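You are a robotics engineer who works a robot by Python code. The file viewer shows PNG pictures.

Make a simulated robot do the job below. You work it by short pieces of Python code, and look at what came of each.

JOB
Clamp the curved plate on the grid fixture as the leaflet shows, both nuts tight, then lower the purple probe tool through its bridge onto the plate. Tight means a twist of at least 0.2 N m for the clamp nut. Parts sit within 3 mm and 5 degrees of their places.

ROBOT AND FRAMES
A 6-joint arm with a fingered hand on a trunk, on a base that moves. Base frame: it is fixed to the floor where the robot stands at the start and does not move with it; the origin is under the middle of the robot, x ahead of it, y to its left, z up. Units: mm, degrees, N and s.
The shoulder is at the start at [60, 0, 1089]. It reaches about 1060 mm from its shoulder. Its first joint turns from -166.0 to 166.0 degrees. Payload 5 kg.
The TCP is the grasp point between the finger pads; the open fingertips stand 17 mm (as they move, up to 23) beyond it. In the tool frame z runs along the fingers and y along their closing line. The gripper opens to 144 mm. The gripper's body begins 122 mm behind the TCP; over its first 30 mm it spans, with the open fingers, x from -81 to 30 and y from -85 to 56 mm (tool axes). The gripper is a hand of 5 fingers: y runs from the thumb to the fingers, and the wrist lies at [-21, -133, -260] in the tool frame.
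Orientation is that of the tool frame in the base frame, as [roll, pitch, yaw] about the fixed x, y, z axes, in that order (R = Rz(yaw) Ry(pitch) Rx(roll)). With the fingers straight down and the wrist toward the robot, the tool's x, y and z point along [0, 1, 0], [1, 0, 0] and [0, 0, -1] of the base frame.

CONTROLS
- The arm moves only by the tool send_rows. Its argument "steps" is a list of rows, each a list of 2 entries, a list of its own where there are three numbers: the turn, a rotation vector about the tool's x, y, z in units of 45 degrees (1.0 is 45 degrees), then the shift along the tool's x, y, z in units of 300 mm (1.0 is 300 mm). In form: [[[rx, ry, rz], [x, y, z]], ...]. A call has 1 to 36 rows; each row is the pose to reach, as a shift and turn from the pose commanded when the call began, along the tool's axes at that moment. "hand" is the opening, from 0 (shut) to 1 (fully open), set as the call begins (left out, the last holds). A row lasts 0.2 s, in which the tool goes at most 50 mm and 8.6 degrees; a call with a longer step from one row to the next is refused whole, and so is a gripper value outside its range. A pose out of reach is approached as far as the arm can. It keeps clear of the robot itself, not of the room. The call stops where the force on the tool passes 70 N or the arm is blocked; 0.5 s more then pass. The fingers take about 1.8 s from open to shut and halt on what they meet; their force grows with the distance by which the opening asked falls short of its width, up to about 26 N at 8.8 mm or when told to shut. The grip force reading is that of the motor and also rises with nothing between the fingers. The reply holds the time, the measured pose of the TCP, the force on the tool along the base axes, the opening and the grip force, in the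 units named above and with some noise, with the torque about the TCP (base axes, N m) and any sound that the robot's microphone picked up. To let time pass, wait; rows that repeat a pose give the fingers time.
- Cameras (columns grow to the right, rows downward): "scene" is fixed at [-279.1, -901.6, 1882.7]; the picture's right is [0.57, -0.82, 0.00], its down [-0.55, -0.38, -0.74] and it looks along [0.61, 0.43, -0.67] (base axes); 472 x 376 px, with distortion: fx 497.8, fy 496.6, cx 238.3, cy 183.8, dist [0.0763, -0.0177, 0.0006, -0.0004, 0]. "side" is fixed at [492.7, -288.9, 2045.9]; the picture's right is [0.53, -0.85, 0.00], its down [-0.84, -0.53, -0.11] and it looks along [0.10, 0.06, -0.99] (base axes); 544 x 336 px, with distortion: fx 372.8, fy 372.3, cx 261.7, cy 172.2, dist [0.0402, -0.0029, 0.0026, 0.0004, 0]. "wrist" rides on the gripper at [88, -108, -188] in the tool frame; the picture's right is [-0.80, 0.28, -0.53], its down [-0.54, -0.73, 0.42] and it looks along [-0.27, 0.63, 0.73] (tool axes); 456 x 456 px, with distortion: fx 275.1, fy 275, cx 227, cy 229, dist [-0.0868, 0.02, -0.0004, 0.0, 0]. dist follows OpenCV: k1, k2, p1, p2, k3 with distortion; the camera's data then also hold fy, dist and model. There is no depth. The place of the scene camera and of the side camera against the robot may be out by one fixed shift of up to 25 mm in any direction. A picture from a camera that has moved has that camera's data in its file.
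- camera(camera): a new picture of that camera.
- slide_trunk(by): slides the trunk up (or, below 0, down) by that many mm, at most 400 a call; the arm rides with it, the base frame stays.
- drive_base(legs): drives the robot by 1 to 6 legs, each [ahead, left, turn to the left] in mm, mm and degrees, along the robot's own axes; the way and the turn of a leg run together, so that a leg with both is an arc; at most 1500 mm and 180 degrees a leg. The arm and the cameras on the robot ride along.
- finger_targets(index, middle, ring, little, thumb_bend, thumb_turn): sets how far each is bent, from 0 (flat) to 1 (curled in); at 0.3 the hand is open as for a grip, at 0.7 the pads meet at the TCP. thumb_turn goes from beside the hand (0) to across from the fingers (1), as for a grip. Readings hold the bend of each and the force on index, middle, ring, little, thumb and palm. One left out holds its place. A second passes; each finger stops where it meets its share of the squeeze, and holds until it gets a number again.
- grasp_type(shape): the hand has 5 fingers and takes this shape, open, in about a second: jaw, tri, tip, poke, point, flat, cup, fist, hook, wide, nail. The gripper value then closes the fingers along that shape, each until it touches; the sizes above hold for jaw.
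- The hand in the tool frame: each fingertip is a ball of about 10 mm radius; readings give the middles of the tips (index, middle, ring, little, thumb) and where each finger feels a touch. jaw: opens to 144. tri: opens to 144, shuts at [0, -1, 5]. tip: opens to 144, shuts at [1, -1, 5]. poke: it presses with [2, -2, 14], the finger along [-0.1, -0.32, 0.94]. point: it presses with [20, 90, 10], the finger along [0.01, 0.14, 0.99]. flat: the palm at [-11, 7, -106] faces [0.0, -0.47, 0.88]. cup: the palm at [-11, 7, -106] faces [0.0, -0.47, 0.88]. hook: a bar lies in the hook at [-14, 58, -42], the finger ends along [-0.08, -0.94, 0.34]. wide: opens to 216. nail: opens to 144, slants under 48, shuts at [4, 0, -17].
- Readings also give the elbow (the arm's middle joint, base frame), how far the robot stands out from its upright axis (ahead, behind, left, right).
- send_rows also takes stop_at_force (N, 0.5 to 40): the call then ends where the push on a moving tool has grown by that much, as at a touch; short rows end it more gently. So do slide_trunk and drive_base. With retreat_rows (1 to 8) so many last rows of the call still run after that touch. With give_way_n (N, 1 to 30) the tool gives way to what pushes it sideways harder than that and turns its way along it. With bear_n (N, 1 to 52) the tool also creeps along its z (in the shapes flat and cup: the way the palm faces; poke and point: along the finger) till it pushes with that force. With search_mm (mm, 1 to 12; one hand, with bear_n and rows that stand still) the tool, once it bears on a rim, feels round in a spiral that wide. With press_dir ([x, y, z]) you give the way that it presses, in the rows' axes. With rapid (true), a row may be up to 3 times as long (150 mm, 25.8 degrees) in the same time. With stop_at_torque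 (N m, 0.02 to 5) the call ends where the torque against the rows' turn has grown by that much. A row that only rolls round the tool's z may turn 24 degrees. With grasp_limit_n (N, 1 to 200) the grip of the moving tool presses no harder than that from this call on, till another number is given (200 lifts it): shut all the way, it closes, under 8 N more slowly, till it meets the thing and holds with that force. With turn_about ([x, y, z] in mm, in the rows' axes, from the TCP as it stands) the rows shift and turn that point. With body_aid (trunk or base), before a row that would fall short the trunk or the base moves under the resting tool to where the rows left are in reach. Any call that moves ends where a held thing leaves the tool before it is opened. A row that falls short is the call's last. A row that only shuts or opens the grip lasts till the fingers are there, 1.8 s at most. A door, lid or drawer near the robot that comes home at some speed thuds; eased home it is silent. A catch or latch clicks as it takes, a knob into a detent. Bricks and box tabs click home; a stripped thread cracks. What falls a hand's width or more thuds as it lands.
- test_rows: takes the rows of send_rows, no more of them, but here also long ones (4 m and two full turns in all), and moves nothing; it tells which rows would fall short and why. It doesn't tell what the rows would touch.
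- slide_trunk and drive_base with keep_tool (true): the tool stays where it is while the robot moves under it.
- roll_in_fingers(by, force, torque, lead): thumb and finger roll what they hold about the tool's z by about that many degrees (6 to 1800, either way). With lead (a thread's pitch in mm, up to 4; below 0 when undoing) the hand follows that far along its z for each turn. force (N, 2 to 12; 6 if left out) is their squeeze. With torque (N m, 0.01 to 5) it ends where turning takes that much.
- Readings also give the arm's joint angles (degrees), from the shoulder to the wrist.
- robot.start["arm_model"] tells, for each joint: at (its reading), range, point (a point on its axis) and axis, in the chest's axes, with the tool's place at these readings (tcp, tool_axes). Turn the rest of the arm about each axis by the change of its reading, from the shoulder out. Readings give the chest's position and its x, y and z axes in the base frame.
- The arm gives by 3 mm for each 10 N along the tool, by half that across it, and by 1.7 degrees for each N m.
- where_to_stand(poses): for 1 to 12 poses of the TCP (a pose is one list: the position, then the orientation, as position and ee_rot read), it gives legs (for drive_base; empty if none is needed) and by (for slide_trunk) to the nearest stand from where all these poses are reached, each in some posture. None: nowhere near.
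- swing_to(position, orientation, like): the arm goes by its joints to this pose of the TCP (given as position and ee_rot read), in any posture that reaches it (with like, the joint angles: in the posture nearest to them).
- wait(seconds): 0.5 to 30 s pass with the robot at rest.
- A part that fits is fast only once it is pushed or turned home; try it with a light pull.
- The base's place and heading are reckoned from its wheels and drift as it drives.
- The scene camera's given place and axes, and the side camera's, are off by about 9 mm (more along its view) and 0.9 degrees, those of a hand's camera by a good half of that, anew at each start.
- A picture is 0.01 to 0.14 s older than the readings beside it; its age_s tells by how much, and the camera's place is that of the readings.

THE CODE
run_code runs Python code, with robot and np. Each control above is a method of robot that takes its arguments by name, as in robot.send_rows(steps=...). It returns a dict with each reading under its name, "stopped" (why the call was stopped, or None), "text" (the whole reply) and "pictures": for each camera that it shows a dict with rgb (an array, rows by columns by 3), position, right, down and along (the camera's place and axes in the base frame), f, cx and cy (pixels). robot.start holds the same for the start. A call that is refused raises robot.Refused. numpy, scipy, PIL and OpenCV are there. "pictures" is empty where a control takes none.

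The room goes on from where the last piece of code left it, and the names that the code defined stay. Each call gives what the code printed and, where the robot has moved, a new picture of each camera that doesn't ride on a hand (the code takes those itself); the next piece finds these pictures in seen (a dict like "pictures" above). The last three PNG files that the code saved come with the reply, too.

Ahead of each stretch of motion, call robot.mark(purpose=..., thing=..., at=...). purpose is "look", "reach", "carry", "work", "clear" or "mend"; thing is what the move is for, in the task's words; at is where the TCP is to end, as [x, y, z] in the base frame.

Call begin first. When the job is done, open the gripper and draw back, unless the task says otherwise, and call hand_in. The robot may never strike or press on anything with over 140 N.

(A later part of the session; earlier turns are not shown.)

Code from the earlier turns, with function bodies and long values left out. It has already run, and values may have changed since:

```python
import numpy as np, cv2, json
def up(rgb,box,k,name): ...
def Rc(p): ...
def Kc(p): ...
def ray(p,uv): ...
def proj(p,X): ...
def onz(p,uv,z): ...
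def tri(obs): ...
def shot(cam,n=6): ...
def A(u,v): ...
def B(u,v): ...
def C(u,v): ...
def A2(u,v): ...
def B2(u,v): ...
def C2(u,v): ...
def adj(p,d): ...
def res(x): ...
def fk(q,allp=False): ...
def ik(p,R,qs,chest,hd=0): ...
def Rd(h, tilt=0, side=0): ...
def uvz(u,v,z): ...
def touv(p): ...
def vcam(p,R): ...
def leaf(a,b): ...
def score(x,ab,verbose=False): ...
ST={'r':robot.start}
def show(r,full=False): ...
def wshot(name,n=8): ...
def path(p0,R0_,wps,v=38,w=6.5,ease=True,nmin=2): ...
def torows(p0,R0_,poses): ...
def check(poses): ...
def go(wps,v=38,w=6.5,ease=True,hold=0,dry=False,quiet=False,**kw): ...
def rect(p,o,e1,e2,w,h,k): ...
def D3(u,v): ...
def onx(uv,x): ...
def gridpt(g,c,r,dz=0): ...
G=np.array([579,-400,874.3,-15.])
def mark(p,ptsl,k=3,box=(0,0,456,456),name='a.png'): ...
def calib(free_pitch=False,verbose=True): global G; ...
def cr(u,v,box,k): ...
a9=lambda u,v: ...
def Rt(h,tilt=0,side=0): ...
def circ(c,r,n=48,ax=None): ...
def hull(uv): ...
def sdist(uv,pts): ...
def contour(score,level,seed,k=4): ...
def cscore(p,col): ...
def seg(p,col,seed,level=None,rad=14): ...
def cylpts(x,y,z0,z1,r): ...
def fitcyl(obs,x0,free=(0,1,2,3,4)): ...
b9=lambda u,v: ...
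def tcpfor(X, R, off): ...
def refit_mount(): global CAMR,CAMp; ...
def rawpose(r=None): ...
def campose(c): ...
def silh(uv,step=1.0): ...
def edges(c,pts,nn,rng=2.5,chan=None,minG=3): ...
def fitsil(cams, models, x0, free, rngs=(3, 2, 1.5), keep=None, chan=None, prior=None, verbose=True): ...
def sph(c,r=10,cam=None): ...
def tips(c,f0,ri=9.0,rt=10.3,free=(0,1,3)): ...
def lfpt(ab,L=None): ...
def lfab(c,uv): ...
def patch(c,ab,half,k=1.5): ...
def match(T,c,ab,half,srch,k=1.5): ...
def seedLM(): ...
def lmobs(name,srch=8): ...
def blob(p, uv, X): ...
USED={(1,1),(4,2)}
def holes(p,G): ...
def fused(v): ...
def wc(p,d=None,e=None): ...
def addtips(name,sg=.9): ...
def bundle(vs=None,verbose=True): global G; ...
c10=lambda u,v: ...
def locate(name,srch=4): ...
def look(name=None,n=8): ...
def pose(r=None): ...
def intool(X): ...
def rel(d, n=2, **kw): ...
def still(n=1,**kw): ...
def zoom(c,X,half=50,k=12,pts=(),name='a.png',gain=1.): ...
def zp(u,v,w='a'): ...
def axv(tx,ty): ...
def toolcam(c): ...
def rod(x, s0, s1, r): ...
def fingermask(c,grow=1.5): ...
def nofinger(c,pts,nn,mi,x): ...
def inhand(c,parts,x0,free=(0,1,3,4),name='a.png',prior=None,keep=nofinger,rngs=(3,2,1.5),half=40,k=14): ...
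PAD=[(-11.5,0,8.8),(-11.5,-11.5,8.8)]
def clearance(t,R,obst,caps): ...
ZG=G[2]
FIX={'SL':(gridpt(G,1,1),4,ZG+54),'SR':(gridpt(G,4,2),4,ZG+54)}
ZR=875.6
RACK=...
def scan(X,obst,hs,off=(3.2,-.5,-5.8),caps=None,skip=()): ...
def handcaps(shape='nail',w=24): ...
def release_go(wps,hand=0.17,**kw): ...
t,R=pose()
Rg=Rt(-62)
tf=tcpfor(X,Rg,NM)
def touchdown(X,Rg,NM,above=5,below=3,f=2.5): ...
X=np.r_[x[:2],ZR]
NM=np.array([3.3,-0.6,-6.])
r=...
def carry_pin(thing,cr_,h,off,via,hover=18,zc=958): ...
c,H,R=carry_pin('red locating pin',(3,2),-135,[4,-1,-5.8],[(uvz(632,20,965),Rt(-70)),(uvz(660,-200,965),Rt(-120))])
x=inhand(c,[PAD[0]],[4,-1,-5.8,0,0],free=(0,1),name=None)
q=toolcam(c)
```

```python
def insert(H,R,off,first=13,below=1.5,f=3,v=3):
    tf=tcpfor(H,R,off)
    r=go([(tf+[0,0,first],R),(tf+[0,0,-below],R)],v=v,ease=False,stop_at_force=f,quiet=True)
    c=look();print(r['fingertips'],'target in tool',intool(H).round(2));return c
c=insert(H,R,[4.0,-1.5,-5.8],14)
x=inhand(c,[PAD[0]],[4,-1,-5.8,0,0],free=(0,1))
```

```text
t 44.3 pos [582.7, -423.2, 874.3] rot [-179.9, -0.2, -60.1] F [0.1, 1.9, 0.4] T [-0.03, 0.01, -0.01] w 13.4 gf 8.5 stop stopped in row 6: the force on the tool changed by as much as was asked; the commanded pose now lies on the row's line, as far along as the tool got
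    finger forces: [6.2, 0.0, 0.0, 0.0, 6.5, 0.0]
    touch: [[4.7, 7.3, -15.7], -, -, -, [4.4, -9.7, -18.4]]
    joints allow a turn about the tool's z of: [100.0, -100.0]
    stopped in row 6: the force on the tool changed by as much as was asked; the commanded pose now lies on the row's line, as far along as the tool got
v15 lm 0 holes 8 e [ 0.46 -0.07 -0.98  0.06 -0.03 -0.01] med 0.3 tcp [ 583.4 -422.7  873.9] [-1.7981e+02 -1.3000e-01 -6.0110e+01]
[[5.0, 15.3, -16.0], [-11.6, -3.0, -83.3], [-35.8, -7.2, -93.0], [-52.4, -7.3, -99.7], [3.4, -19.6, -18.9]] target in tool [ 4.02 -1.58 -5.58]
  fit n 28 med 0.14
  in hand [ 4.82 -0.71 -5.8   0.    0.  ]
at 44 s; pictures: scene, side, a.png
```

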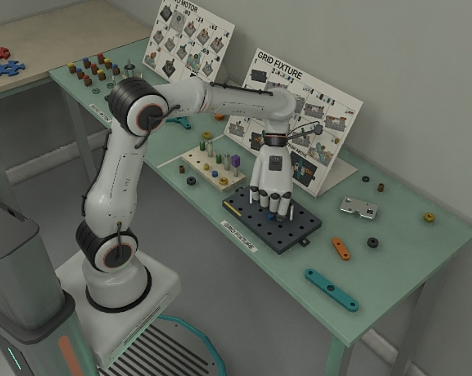

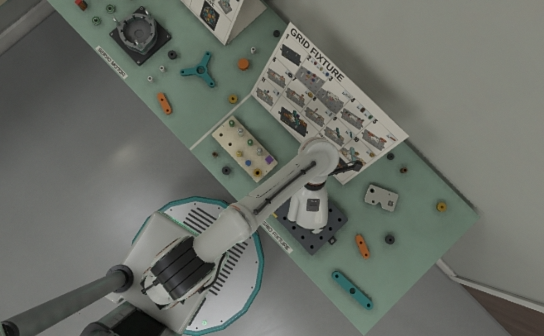

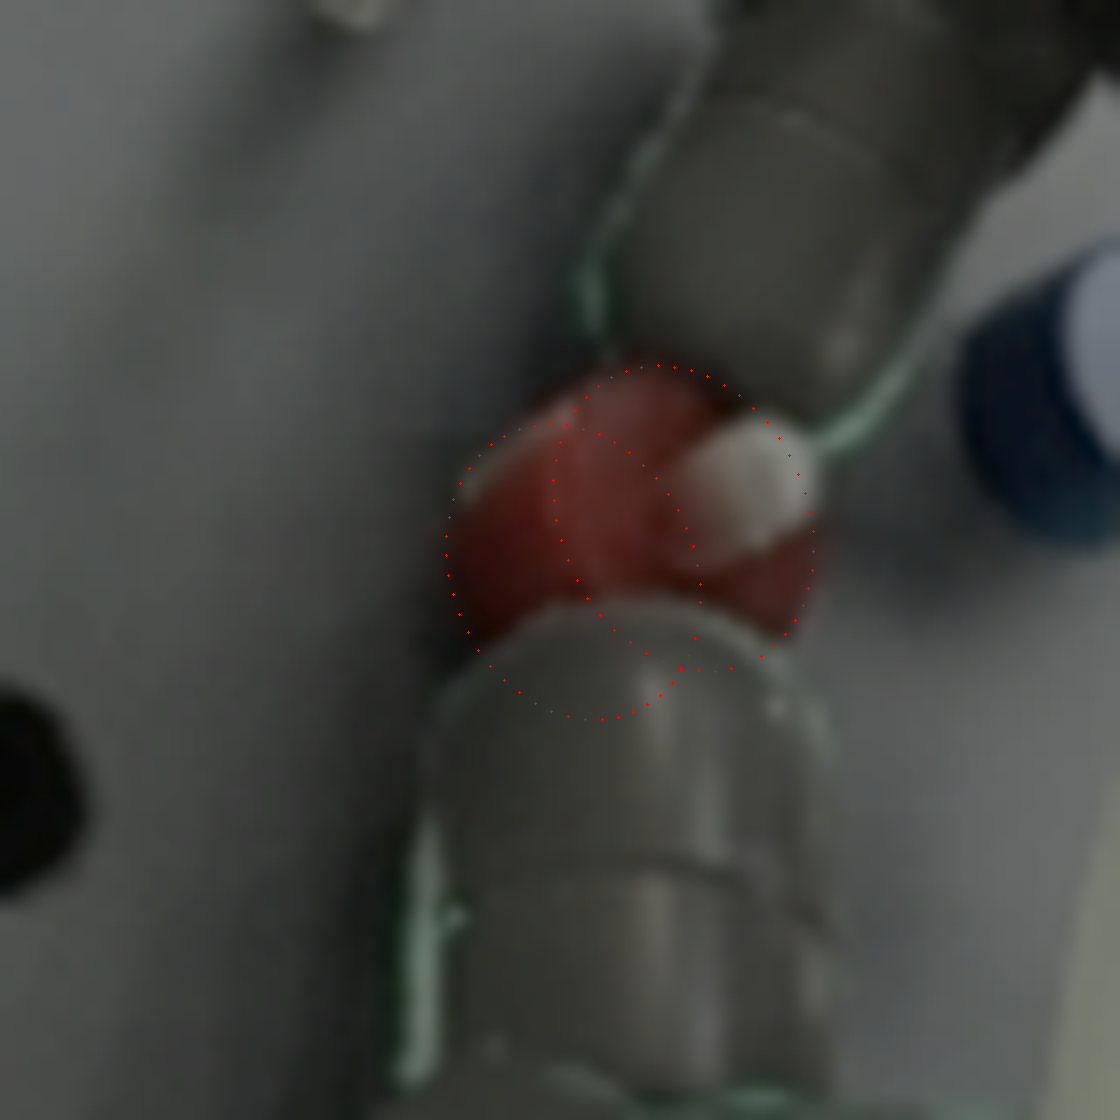

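```python
USED.add((3,2));FIX['red']=(gridpt(G,3,2),9,ZG+12);FIX['red_t']=(gridpt(G,3,2),4,ZG+21)
for k in('red','red_t'): RACK.pop(k)
t,R=pose();Rg=Rt(-70);X=uvz(631.0,25.7,ZR);tf=tcpfor(X,Rg,NM)
ST['thing']='red locating pin';ST['next']='yellow locating pin'
r=release_go([(t+[0,0,25],R,12),(t+[0,0,75],R,30),(uvz(640,-150,966),Rt(-110)),(tf+[0,0,85],Rg,30),(tf+[0,0,16],Rg,18)])
c=look();print(r['fingertips'],intool(X).round(2))
x=fitsil([c],lambda x:cylpts(*x),[X[0],X[1],ZR,ZR+11.4,8.7],(0,1),keep=nofinger);print(x.round(2),X)
zoom(c,X,40,14,[cylpts(*x)],'a.png',1.5)
```

```text
rows 20 ikerr 0.0 maxdq 6 minJ6 92.0 maxJ4 119.0 qend [-23.   0.   0. 119. -63.  92.  94.]
t 45.8 pos [583.4, -423.4, 874.1] rot [-179.9, -0.2, -60.1] F [0.5, -0.2, 1.5] T [-0.04, 0.05, 0.01] w 24.3 gf 0.1 stop None
    mean force: [-0.26, 0.16, 0.81]
    finger forces: [1.8, 0.1, 0.0, 0.0, 0.0, 0.0]
    touch: [[9.3, 15.6, -6.7], -, -, -, -]
    joints allow a turn about the tool's z of: [100.0, -100.0]
t 50.3 pos [612.0, -138.5, 885.2] rot [180.0, 0.1, 5.2] F [-0.3, 0.5, -0.1] T [-0.01, -0.05, 0.02] w 25.5 gf 0.0 stop None
    finger forces: [0.0, 0.0, 0.0, 0.1, 0.0, 0.1]
    joints allow a turn about the tool's z of: [130.0, -70.0]
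v16 lm 35 holes 7 e [ 0.27  0.16  0.45  0.07  0.03 -0.1 ] med 0.21 tcp [ 612.1 -138.7  885.7] [-1.7998e+02  1.2000e-01  5.1400e+00]
[[4.1, 22.6, -15.4], [-12.0, -6.4, -67.1], [-35.0, -10.0, -79.2], [-51.7, -12.4, -87.7], [2.8, -22.5, -17.4]] [ 4.1   0.19 10.13]
  fit n 40 med 0.16
[ 616.32 -138.67  875.6   887.      8.7 ] [ 616.15084585 -138.49052372  875.6       ]
at 50 s; pictures: scene, side, a.png
```

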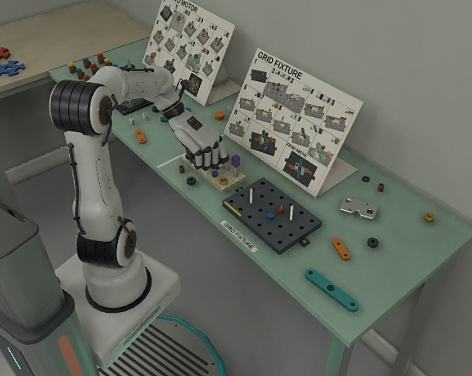

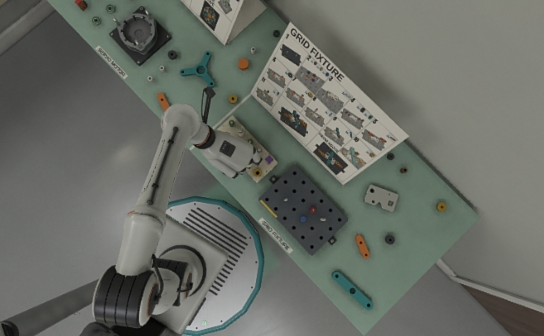

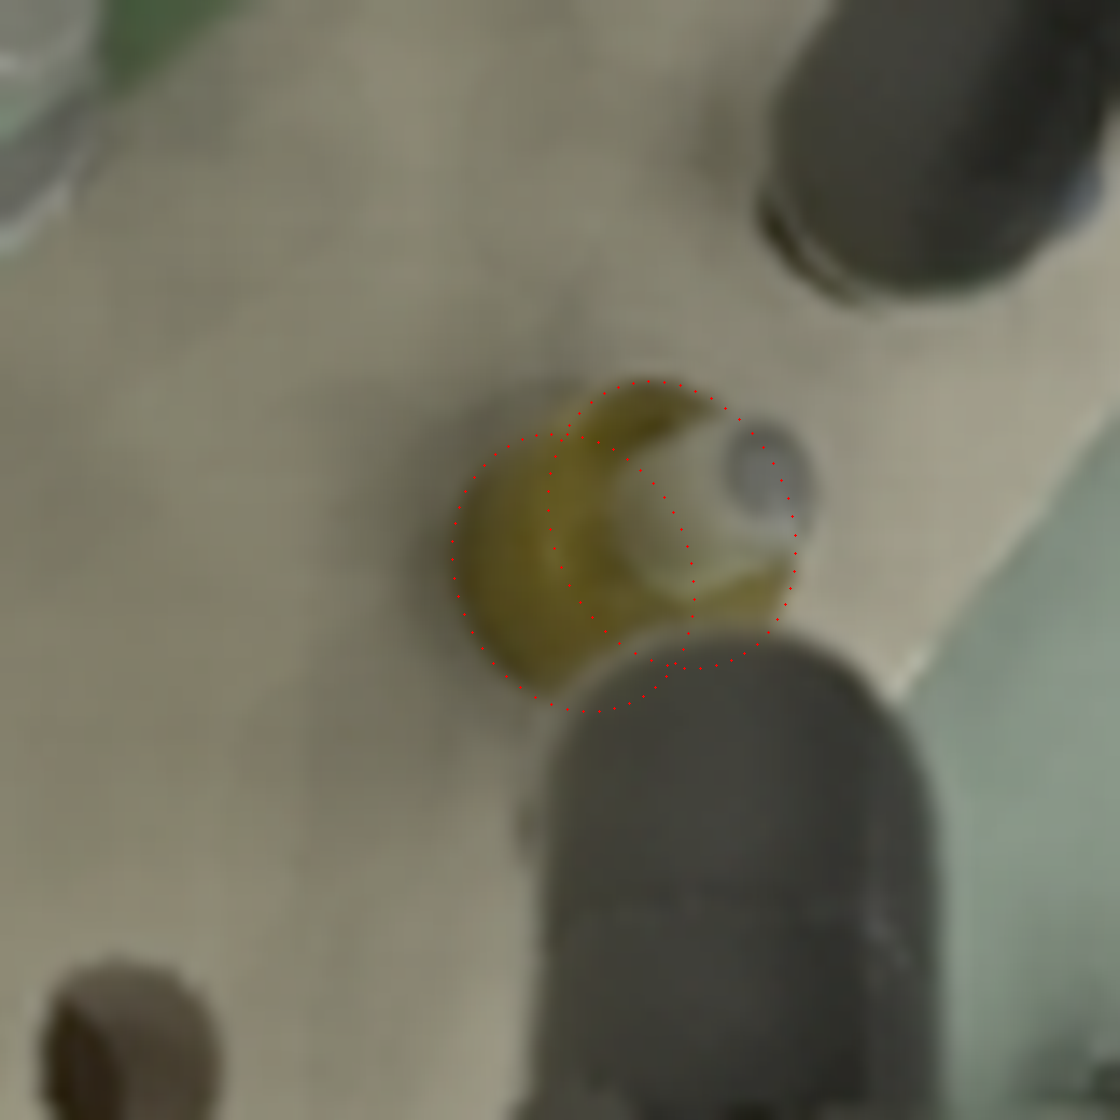

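```python
def pickpin(X,Rg):
    r=touchdown(X,Rg,NM,8)
    c=look();print(intool(X).round(2))
    assert abs(intool(X)[2]+5.7)<1.3 and abs(intool(X)[0]-3.3)<1.5
    r=still(1,hand=0,grasp_limit_n=8,bear_n=2)
    c=look();o=intool(X);print(o.round(2),r['fingertips'])
    xa=inhand(c,[PAD[0]],[*o,0,0],free=(0,1),name='b.png')
    assert min(r['finger forces'][0],r['finger forces'][4])>2 and 11<r['gripper_width']<17
    return o,xa
X=np.r_[x[:2],ZR];o,xa=pickpin(X,Rg)
c,H,R=carry_pin('yellow locating pin',(2,1),-135,o+[0,-.6,0],[(uvz(630,-10,965),Rt(-78)),(uvz(632,-170,967),Rt(-122))])
x=inhand(c,[PAD[0]],xa,free=(0,1),name=None)
q=toolcam(c);zoom(q,x[:3]+[0,0,5],40,14,[rod(x,0,11,4.5),rod(x,-11.5,0,8.8),circ(intool(H),5)],'a.png',1.6)
```

```text
t 51.7 pos [612.6, -138.5, 874.5] rot [179.9, 0.2, 5.3] F [2.4, 0.5, 1.3] T [-0.06, 0.03, 0.09] w 24.7 gf 0.0 stop stopped in row 5: the force on the tool changed by as much as was asked; the commanded pose now lies on the row's line, as far along as the tool got
    finger forces: [2.6, 0.0, 0.0, 0.1, 0.1, 0.1]
    touch: [[-4.5, 35.9, -13.1], -, -, -, -]
    joints allow a turn about the tool's z of: [130.0, -70.0]
    stopped in row 5: the force on the tool changed by as much as was asked; the commanded pose now lies on the row's line, as far along as the tool got
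v17 lm 30 holes 7 e [ 0.41 -0.    0.26  0.04 -0.03 -0.  ] med 0.14 tcp [ 613.2 -138.6  875.4] [1.7992e+02 1.5000e-01 5.2700e+00]
[ 3.13  0.38 -0.23]
Traceback (most recent call last):
  File "code35", line 11, in <module>
    X=np.r_[x[:2],ZR];o,xa=pickpin(X,Rg)
                           ~~~~~~~^^^^^^
  File "code35", line 5, in pickpin
    assert abs(intool(X)[2]+5.7)<1.3 and abs(intool(X)[0]-3.3)<1.5
           ^^^^^^^^^^^^^^^^^^^^^^^^^^^^^^^^^^^^^^^^^^^^^^^^^^^^^^^
AssertionError
at 52 s; pictures: scene, side
```

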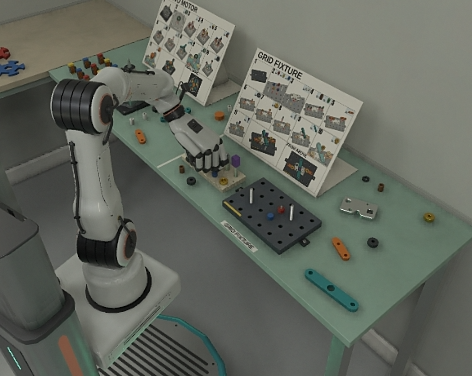

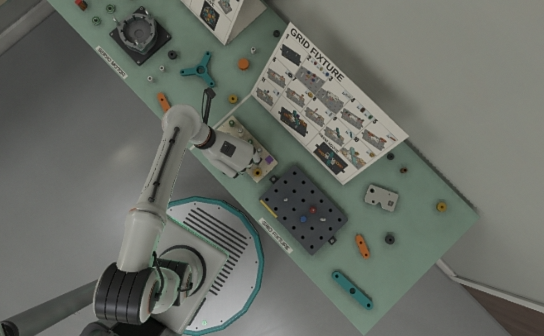

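```python
Rg=Rt(-63.5)
robot.mark(purpose='mend',thing='yellow locating pin',at=list(map(float,tcpfor(X,Rg,NM))))
tf=tcpfor(X,Rg,NM)
r=go([(tf+[0,0,6],Rg,5),(tf+[0,0,-3],Rg,3)],w=3.5,ease=False,stop_at_force=2.5,quiet=True)
c=look();print(intool(X).round(2))
zoom(c,X,70,9,[],'a.png',1.5)
```

```text
t 53.4 pos [612.3, -141.1, 872.0] rot [179.8, 0.0, 11.4] F [0.6, -0.1, 1.4] T [-0.06, -0.01, 0.04] w 24.4 gf 0.0 stop stopped in row 5: the force on the tool changed by as much as was asked; the commanded pose now lies on the row's line, as far along as the tool got
    finger forces: [1.1, 0.1, 0.0, 0.0, 0.1, 0.0]
    touch: [[-5.5, 37.3, -15.1], -, -, -, -]
    joints allow a turn about the tool's z of: [140.0, -70.0]
    stopped in row 5: the force on the tool changed by as much as was asked; the commanded pose now lies on the row's line, as far along as the tool got
v18 lm 33 holes 6 e [0.81 0.79 0.38 0.05 0.01 0.01] med 0.17 tcp [ 613.1 -140.3  872.1] [1.7992e+02 3.0000e-02 1.1420e+01]
[ 3.45 -0.97 -3.47]
at 53 s; pictures: scene, side, a.png
```

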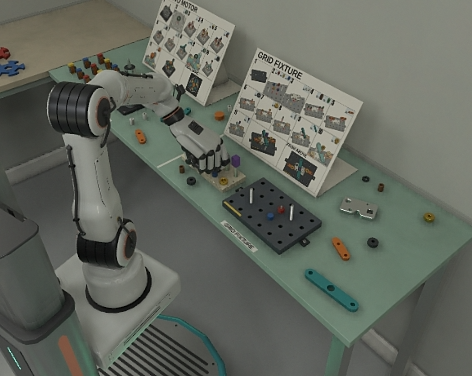

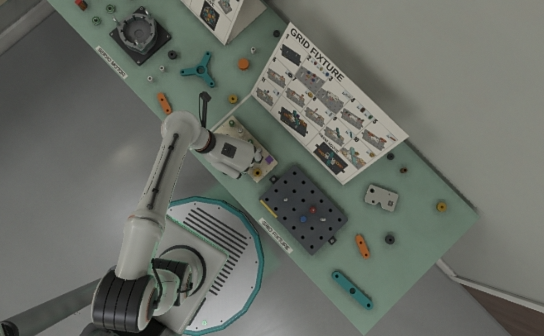

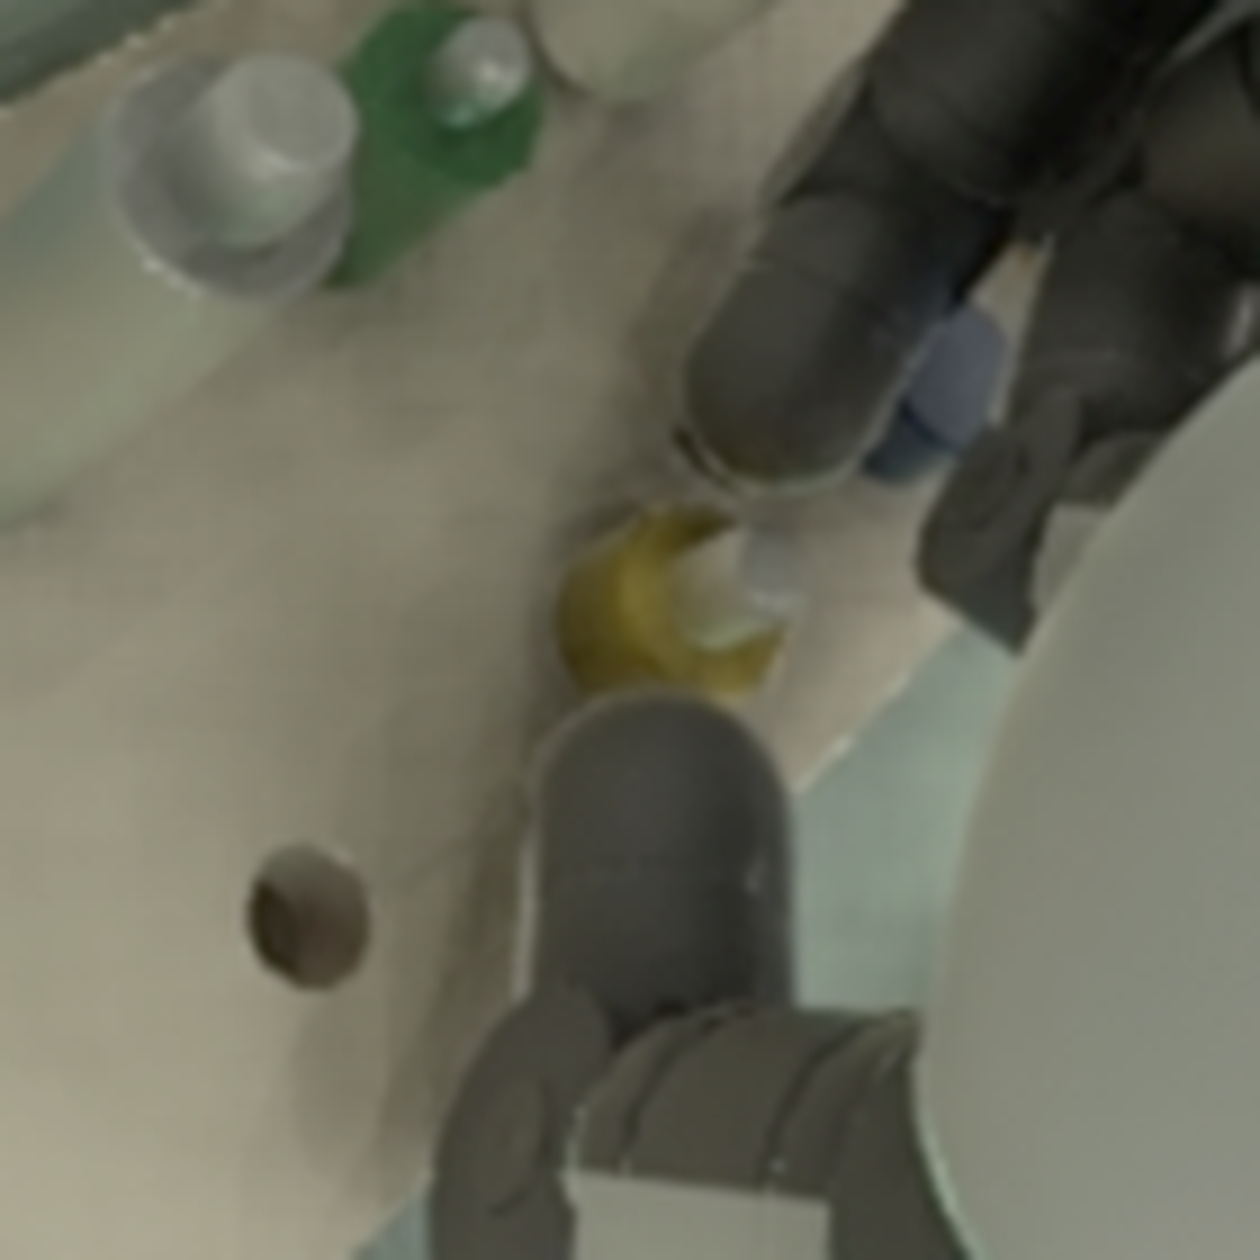

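```python
Rg=Rt(-60.5)
tf=tcpfor(X,Rg,NM)
r=go([(tf+[0,0,2.5],Rg,5),(tf+[0,0,-3],Rg,2.5)],w=3,ease=False,stop_at_force=2.5,quiet=True)
c=look();print(intool(X).round(2))
```

```text
t 54.8 pos [612.9, -140.9, 870.9] rot [179.8, -0.1, 14.3] F [0.7, -0.4, 1.9] T [-0.01, -0.03, 0.0] w 24.3 gf 0.2 stop stopped in row 4: the force on the tool changed by as much as was asked; the commanded pose now lies on the row's line, as far along as the tool got
    finger forces: [1.7, 0.0, 0.1, 0.0, 0.0, 0.0]
    touch: [[8.9, 16.9, -4.9], -, -, -, -]
    joints allow a turn about the tool's z of: [140.0, -60.0]
    stopped in row 4: the force on the tool changed by as much as was asked; the commanded pose now lies on the row's line, as far along as the tool got
v19 lm 38 holes 6 e [-0.17  0.85 -0.65  0.12 -0.01 -0.04] med 0.14 tcp [ 612.8 -140.   870.5] [ 1.7995e+02 -1.7000e-01  1.4230e+01]
[ 3.71 -0.42 -5.07]
at 55 s; pictures: scene, side
```

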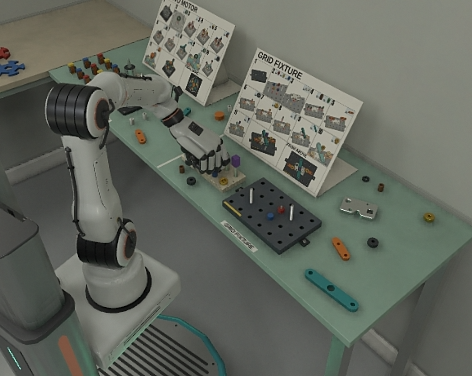

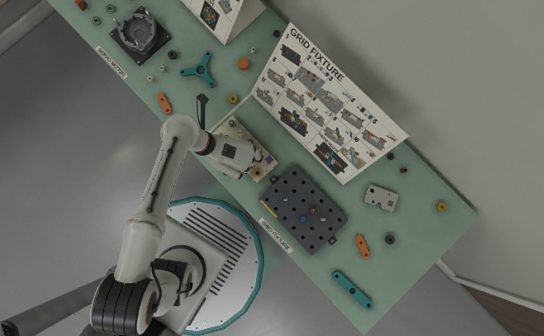

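```python
def handcaps(shape='nail',w=24):
    o=(w-28)/2
    if shape=='nail':
        return [((3.8,23.5+o,-15.5),(3,42+o*.8,-23),9),((3,42+o*.8,-23),(3,43+o*.8,-24),11.3),((3,43+o*.8,-25),(6,58+o*.3,-58),10.5),((6,58+o*.3,-58),(9,48,-101),12),
        ((3.3,-25.5-o,-18),(4,-53-o,-25),10.5),((4,-53-o,-25),(6,-61-o*.3,-75),13.5),((6,-58,-80),(0,-55,-130),22),
        ((-12,-5,-67),(-12,17,-44),10),((-12,17,-44),(-12,43,-52),10.5),((-12,43,-52),(-12,48,-100),11),
        ((-35,-10,-78),(-35,12,-53),10),((-35,12,-53),(-35,38,-58),10.5),((-35,38,-58),(-35,45,-100),11),
        ((-52,-11,-88),(-55,8,-66),10),((-55,8,-66),(-58,32,-70),10),((-58,32,-70),(-60,40,-105),11)]
def closepin(X):
    r=still(1,hand=0,grasp_limit_n=8,bear_n=2)
    c=look();o=intool(X);print(o.round(2),r['fingertips'])
    xa=inhand(c,[PAD[0]],[*o,0,0],free=(0,1),name='b.png')
    assert min(r['finger forces'][0],r['finger forces'][4])>2 and 11<r['gripper_width']<17
    return o,xa
robot.mark(purpose='reach',thing='yellow locating pin',at=list(map(float,tf)))
o,xa=closepin(X)
c,H,R=carry_pin('yellow locating pin',(2,1),-135,o+[0,-.6,0],[(uvz(625,-10,967),Rt(-70)),(uvz(630,-170,967),Rt(-122))])
x=inhand(c,[PAD[0]],xa,free=(0,1),name=None)
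q=toolcam(c);zoom(q,x[:3]+[0,0,5],40,14,[rod(x,0,11,4.5),rod(x,-11.5,0,8.8),circ(intool(H),5)],'a.png',1.6)
```

```text
t 56.8 pos [612.5, -141.3, 869.9] rot [179.9, -0.1, 14.3] F [1.3, 0.2, 1.6] T [0.0, -0.02, 0.0] w 13.4 gf 8.2 stop None
    finger forces: [6.6, 0.0, 0.1, 0.0, 6.2, 0.0]
    touch: [[5.0, 8.2, -15.9], -, -, -, [4.0, -10.2, -17.7]]
    joints allow a turn about the tool's z of: [140.0, -60.0]
v20 lm 37 holes 6 e [ 0.1   0.83 -0.24  0.1  -0.05 -0.09] med 0.12 tcp [ 612.9 -140.4  869.9] [-179.96   -0.2    14.24]
[ 3.8  -0.83 -5.67] [[3.8, 15.7, -16.6], [-11.8, -3.9, -82.8], [-35.0, -8.2, -92.1], [-52.0, -8.4, -100.1], [3.6, -18.5, -17.7]]
  fit n 25 med 0.19
  in hand [ 4.24  0.28 -5.67  0.    0.  ]
rows 21 ikerr 0.0 maxdq 6 minJ6 83.0 maxJ4 124.0 qend [ 14.   9.   0. 108. -61. 112. 105.]
t 61.4 pos [556.1, -375.7, 889.4] rot [179.9, 0.1, -60.0] F [0.2, -0.4, 0.0] T [0.03, 0.01, -0.05] w 11.5 gf 7.7 stop None
    finger forces: [6.3, 0.1, 0.0, 0.0, 6.2, 0.0]
    touch: [[3.8, 8.3, -15.4], -, -, -, [4.0, -9.4, -16.8]]
    joints allow a turn about the tool's z of: [100.0, -100.0]
v21 lm 0 holes 14 e [-0.05 -0.29  0.62  0.02  0.05  0.04] med 0.3 tcp [ 556.8 -375.2  890.2] [ 1.7989e+02  1.4000e-01 -5.9970e+01]
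[[4.1, 16.1, -15.1], [-11.7, -3.4, -84.5], [-36.9, -5.6, -93.4], [-52.0, -8.4, -100.1], [3.0, -17.4, -17.7]] hole in tool [ 1.91 -0.61 10.7 ]
  fit n 21 med 0.14
  in hand [ 4.89 -0.64 -5.67  0.    0.  ]
at 61 s; pictures: scene, side, b.png, a.png
```

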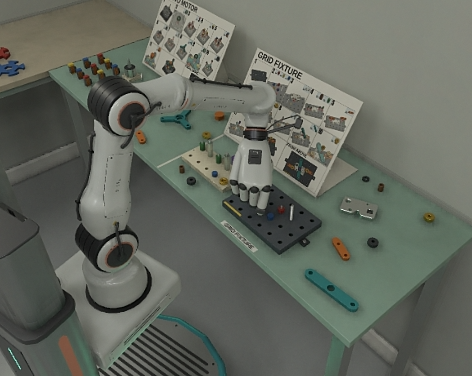

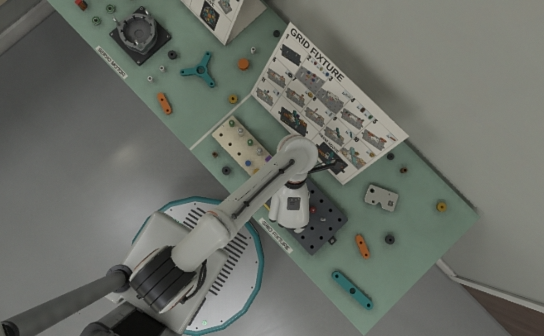

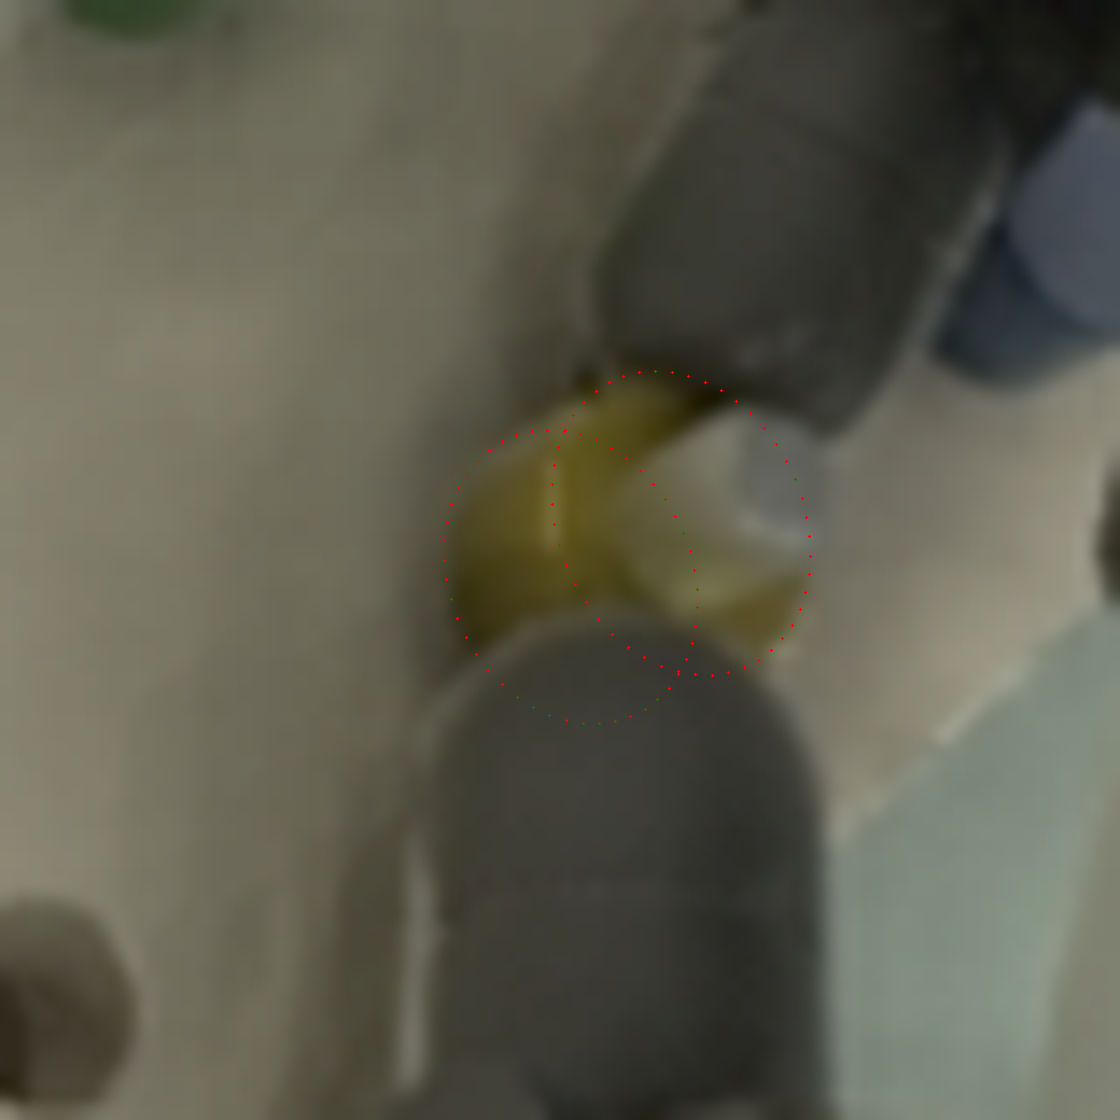

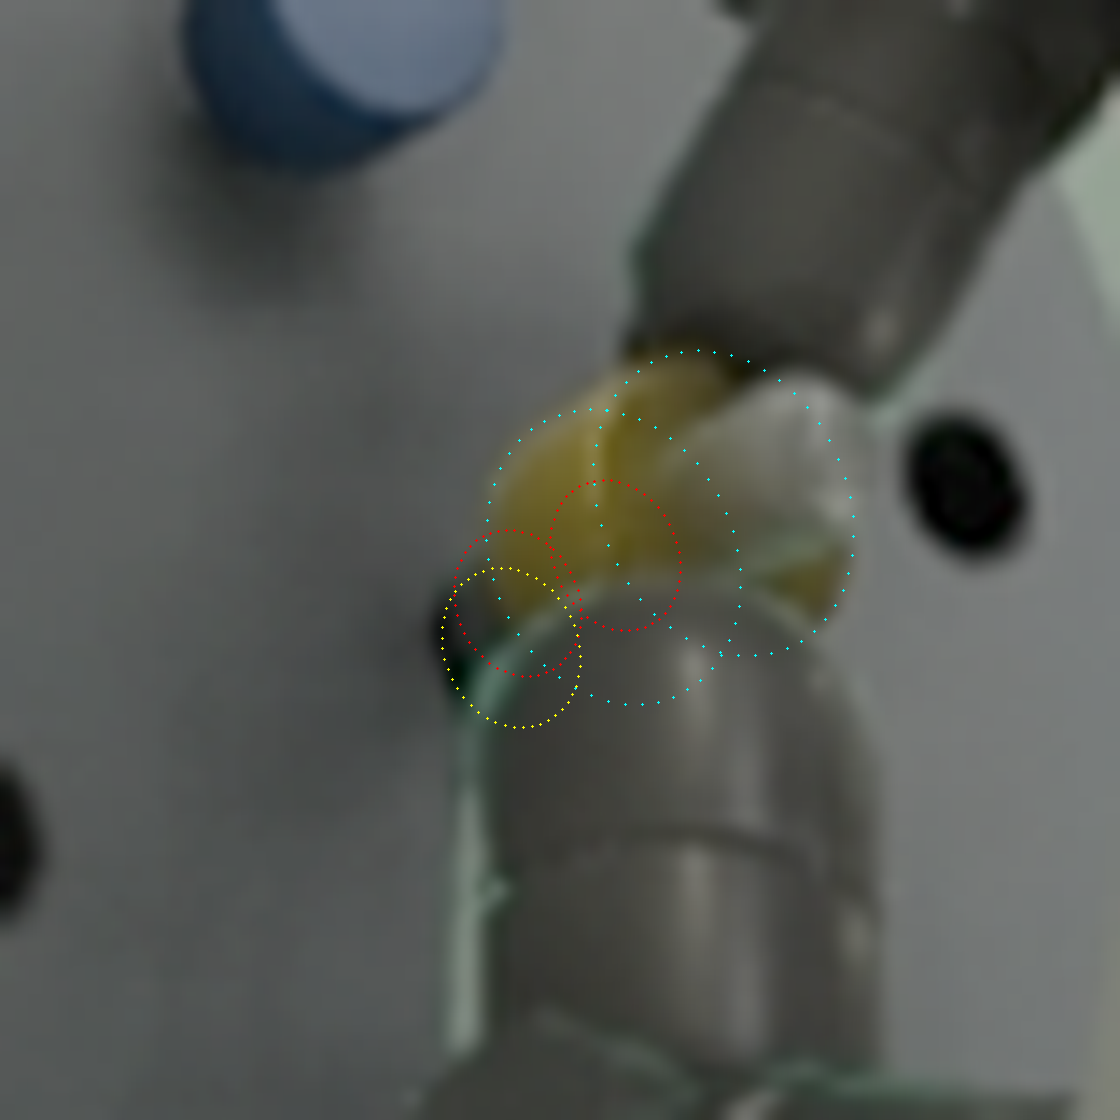

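```python
c=insert(H,R,[4.15,-0.8,-5.7],14)
x=inhand(c,[PAD[0]],[4,-1,-5.7,0,0],free=(0,1))
FIX['yel']=(gridpt(G,2,1),9,ZG+12);FIX['yel_t']=(gridpt(G,2,1),5,ZG+21)
for k in('yellow','yellow_t'): RACK.pop(k)
scan(RACK['blue2'][0],RACK,[-130,-125,-120,-115,-110,-75,-70,-65,-60,100,110,120,130],skip=('blue2',))
scan(gridpt(G,2,2),FIX,[-140,-135,-130,-125,-120,-115,-70,-65,-60,-55,-50,-45])
```

```text
t 63.5 pos [553.1, -373.1, 875.9] rot [179.9, 0.1, -59.9] F [1.6, 1.6, 0.0] T [-0.01, 0.0, -0.01] w 11.5 gf 7.9 stop stopped in row 7: the force on the tool changed by as much as was asked; the commanded pose now lies on the row's line, as far along as the tool got
    finger forces: [5.9, 0.1, 0.0, 0.1, 7.4, 0.0]
    touch: [[3.5, 8.1, -15.5], -, -, -, [3.7, -9.8, -17.1]]
    joints allow a turn about the tool's z of: [100.0, -100.0]
    stopped in row 7: the force on the tool changed by as much as was asked; the commanded pose now lies on the row's line, as far along as the tool got
v22 lm 0 holes 11 e [ 0.06 -0.86 -0.33  0.03  0.04 -0.01] med 0.33 tcp [ 554.5 -373.5  875.1] [ 1.7994e+02  1.2000e-01 -5.9940e+01]
[[4.1, 16.1, -15.1], [-11.7, -3.4, -84.5], [-36.9, -5.6, -93.4], [-52.0, -8.4, -100.1], [3.0, -17.4, -17.7]] target in tool [ 4.5  -1.75 -4.36]
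  fit n 24 med 0.14
  in hand [ 4.88 -0.52 -5.7   0.    0.  ]
-130 [('green2', -7.7), ('green2_t', -3.7)] | -125 [('green2', -4.5), ('green2_t', -0.3)] | -120 [('green2', -0.7), ('bush', 1.8)] | -115 [('bush', -0.3), ('green2', 3.6)] | -110 [('bush', -2.1), ('green2', 8.0)] | -75 [('bush', -3.5), ('probe', 6.4)] | -70 [('bush', -2.3), ('probe', 1.9)] | -65 [('probe', -2.7), ('bush', -1.1)] | -60 [('probe', -7.1), ('bush', 0.9)] | 100 [('post2', -6.6), ('bush', -4.2)] | 110 [('bush', -3.3), ('post2', -3.2)] | 120 [('probe', -11.3), ('bush', -0.1)] | 130 [('probe', -21.1), ('bush', 4.5)] | 
-140 [('SL', -4.2), ('B', -2.7)] | -135 [('B', -3.2), ('SL', -2.8)] | -130 [('B', -2.8), ('SL', 0.9)] | -125 [('B', -1.6), ('SL', 4.5)] | -120 [('B', 0.4), ('red', 1.9)] | -115 [('red', -1.2), ('red_t', 2.6)] | -70 [('red', -4.6), ('red_t', -1.6)] | -65 [('red', -1.8), ('red_t', 1.9)] | -60 [('SL', -1.0), ('red', 1.2)] | -55 [('SL', -5.5), ('red', 4.4)] | -50 [('SL', -10.2), ('red', 7.6)] | -45 [('SL', -13.5), ('yel', 9.1)] |
at 63 s; pictures: scene, side, a.png
```

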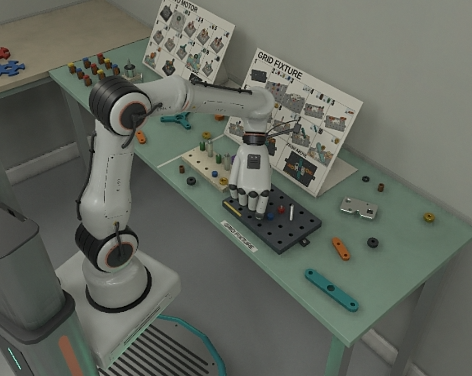

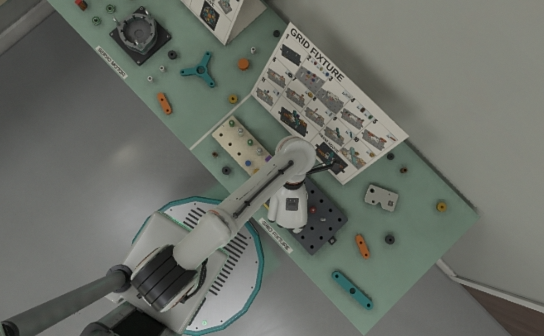

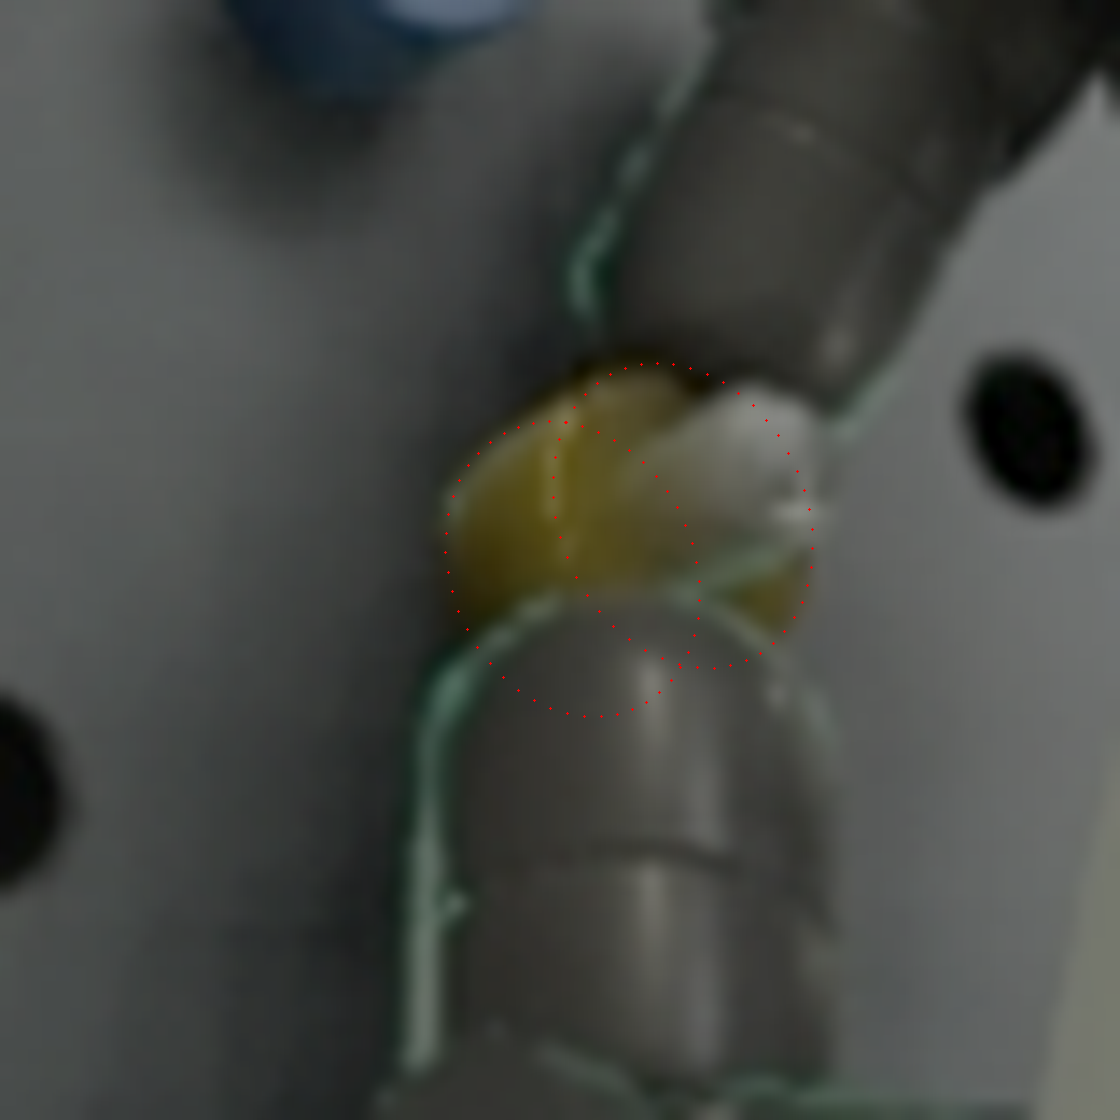

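```python
USED.add((2,1))
t,R=pose();Rg=Rt(-118);X=uvz(631.0,-16.2,ZR);tf=tcpfor(X,Rg,NM)
ST['thing']='yellow locating pin';ST['next']='blue rest pad'
r=release_go([(t+[0,0,25],R,12),(t+[0,0,75],R,30),(uvz(632,-120,962),Rt(-126)),(tf+[0,0,85],Rg,30),(tf+[0,0,16],Rg,18)],hand=0.16)
c=look();print(r['fingertips'],intool(X).round(2))
x=fitsil([c],lambda x:cylpts(*x),[X[0],X[1],ZR,ZR+11.4,8.7],(0,1),keep=nofinger);print(x.round(2),X)
zoom(c,X,100,6,[cylpts(*x)],'a.png',1.5)
up(c['rgb'],(0,0,456,456),3,'b.png')
```

```text
rows 16 ikerr 0.0 maxdq 7 minJ6 109.0 maxJ4 109.0 qend [-12.  12.   0. 105. -59. 116. 111.]
t 64.6 pos [552.8, -373.3, 875.9] rot [179.9, 0.1, -60.0] F [0.4, 0.2, 0.1] T [0.0, 0.02, 0.01] w 20.6 gf 0.1 stop None
    mean force: [0.55, 0.47, 0.25]
    finger forces: [0.2, 0.0, 0.0, 0.1, 0.0, 0.0]
    joints allow a turn about the tool's z of: [100.0, -100.0]
t 68.3 pos [602.0, -178.2, 886.4] rot [179.8, -0.2, -43.1] F [0.2, 0.2, -0.8] T [-0.01, -0.01, 0.0] w 22.6 gf 0.0 stop None
    finger forces: [0.0, 0.1, 0.1, 0.0, 0.0, 0.0]
    joints allow a turn about the tool's z of: [90.0, -120.0]
v23 lm 0 holes 18 e [ 0.66  1.23 -0.31  0.09 -0.04  0.06] med 0.26 tcp [ 602.6 -176.1  885.5] [179.94  -0.22 -42.96]
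[[4.3, 22.4, -15.1], [-12.5, -5.1, -66.2], [-34.5, -9.8, -78.0], [-53.0, -12.4, -87.8], [3.2, -23.1, -18.1]] [3.88 0.2  9.92]
  fit n 45 med 0.19
[ 605.45 -178.91  875.6   887.      8.7 ] [ 605.30632786 -178.96281585  875.6       ]
at 68 s; pictures: scene, side, a.png, b.png
```

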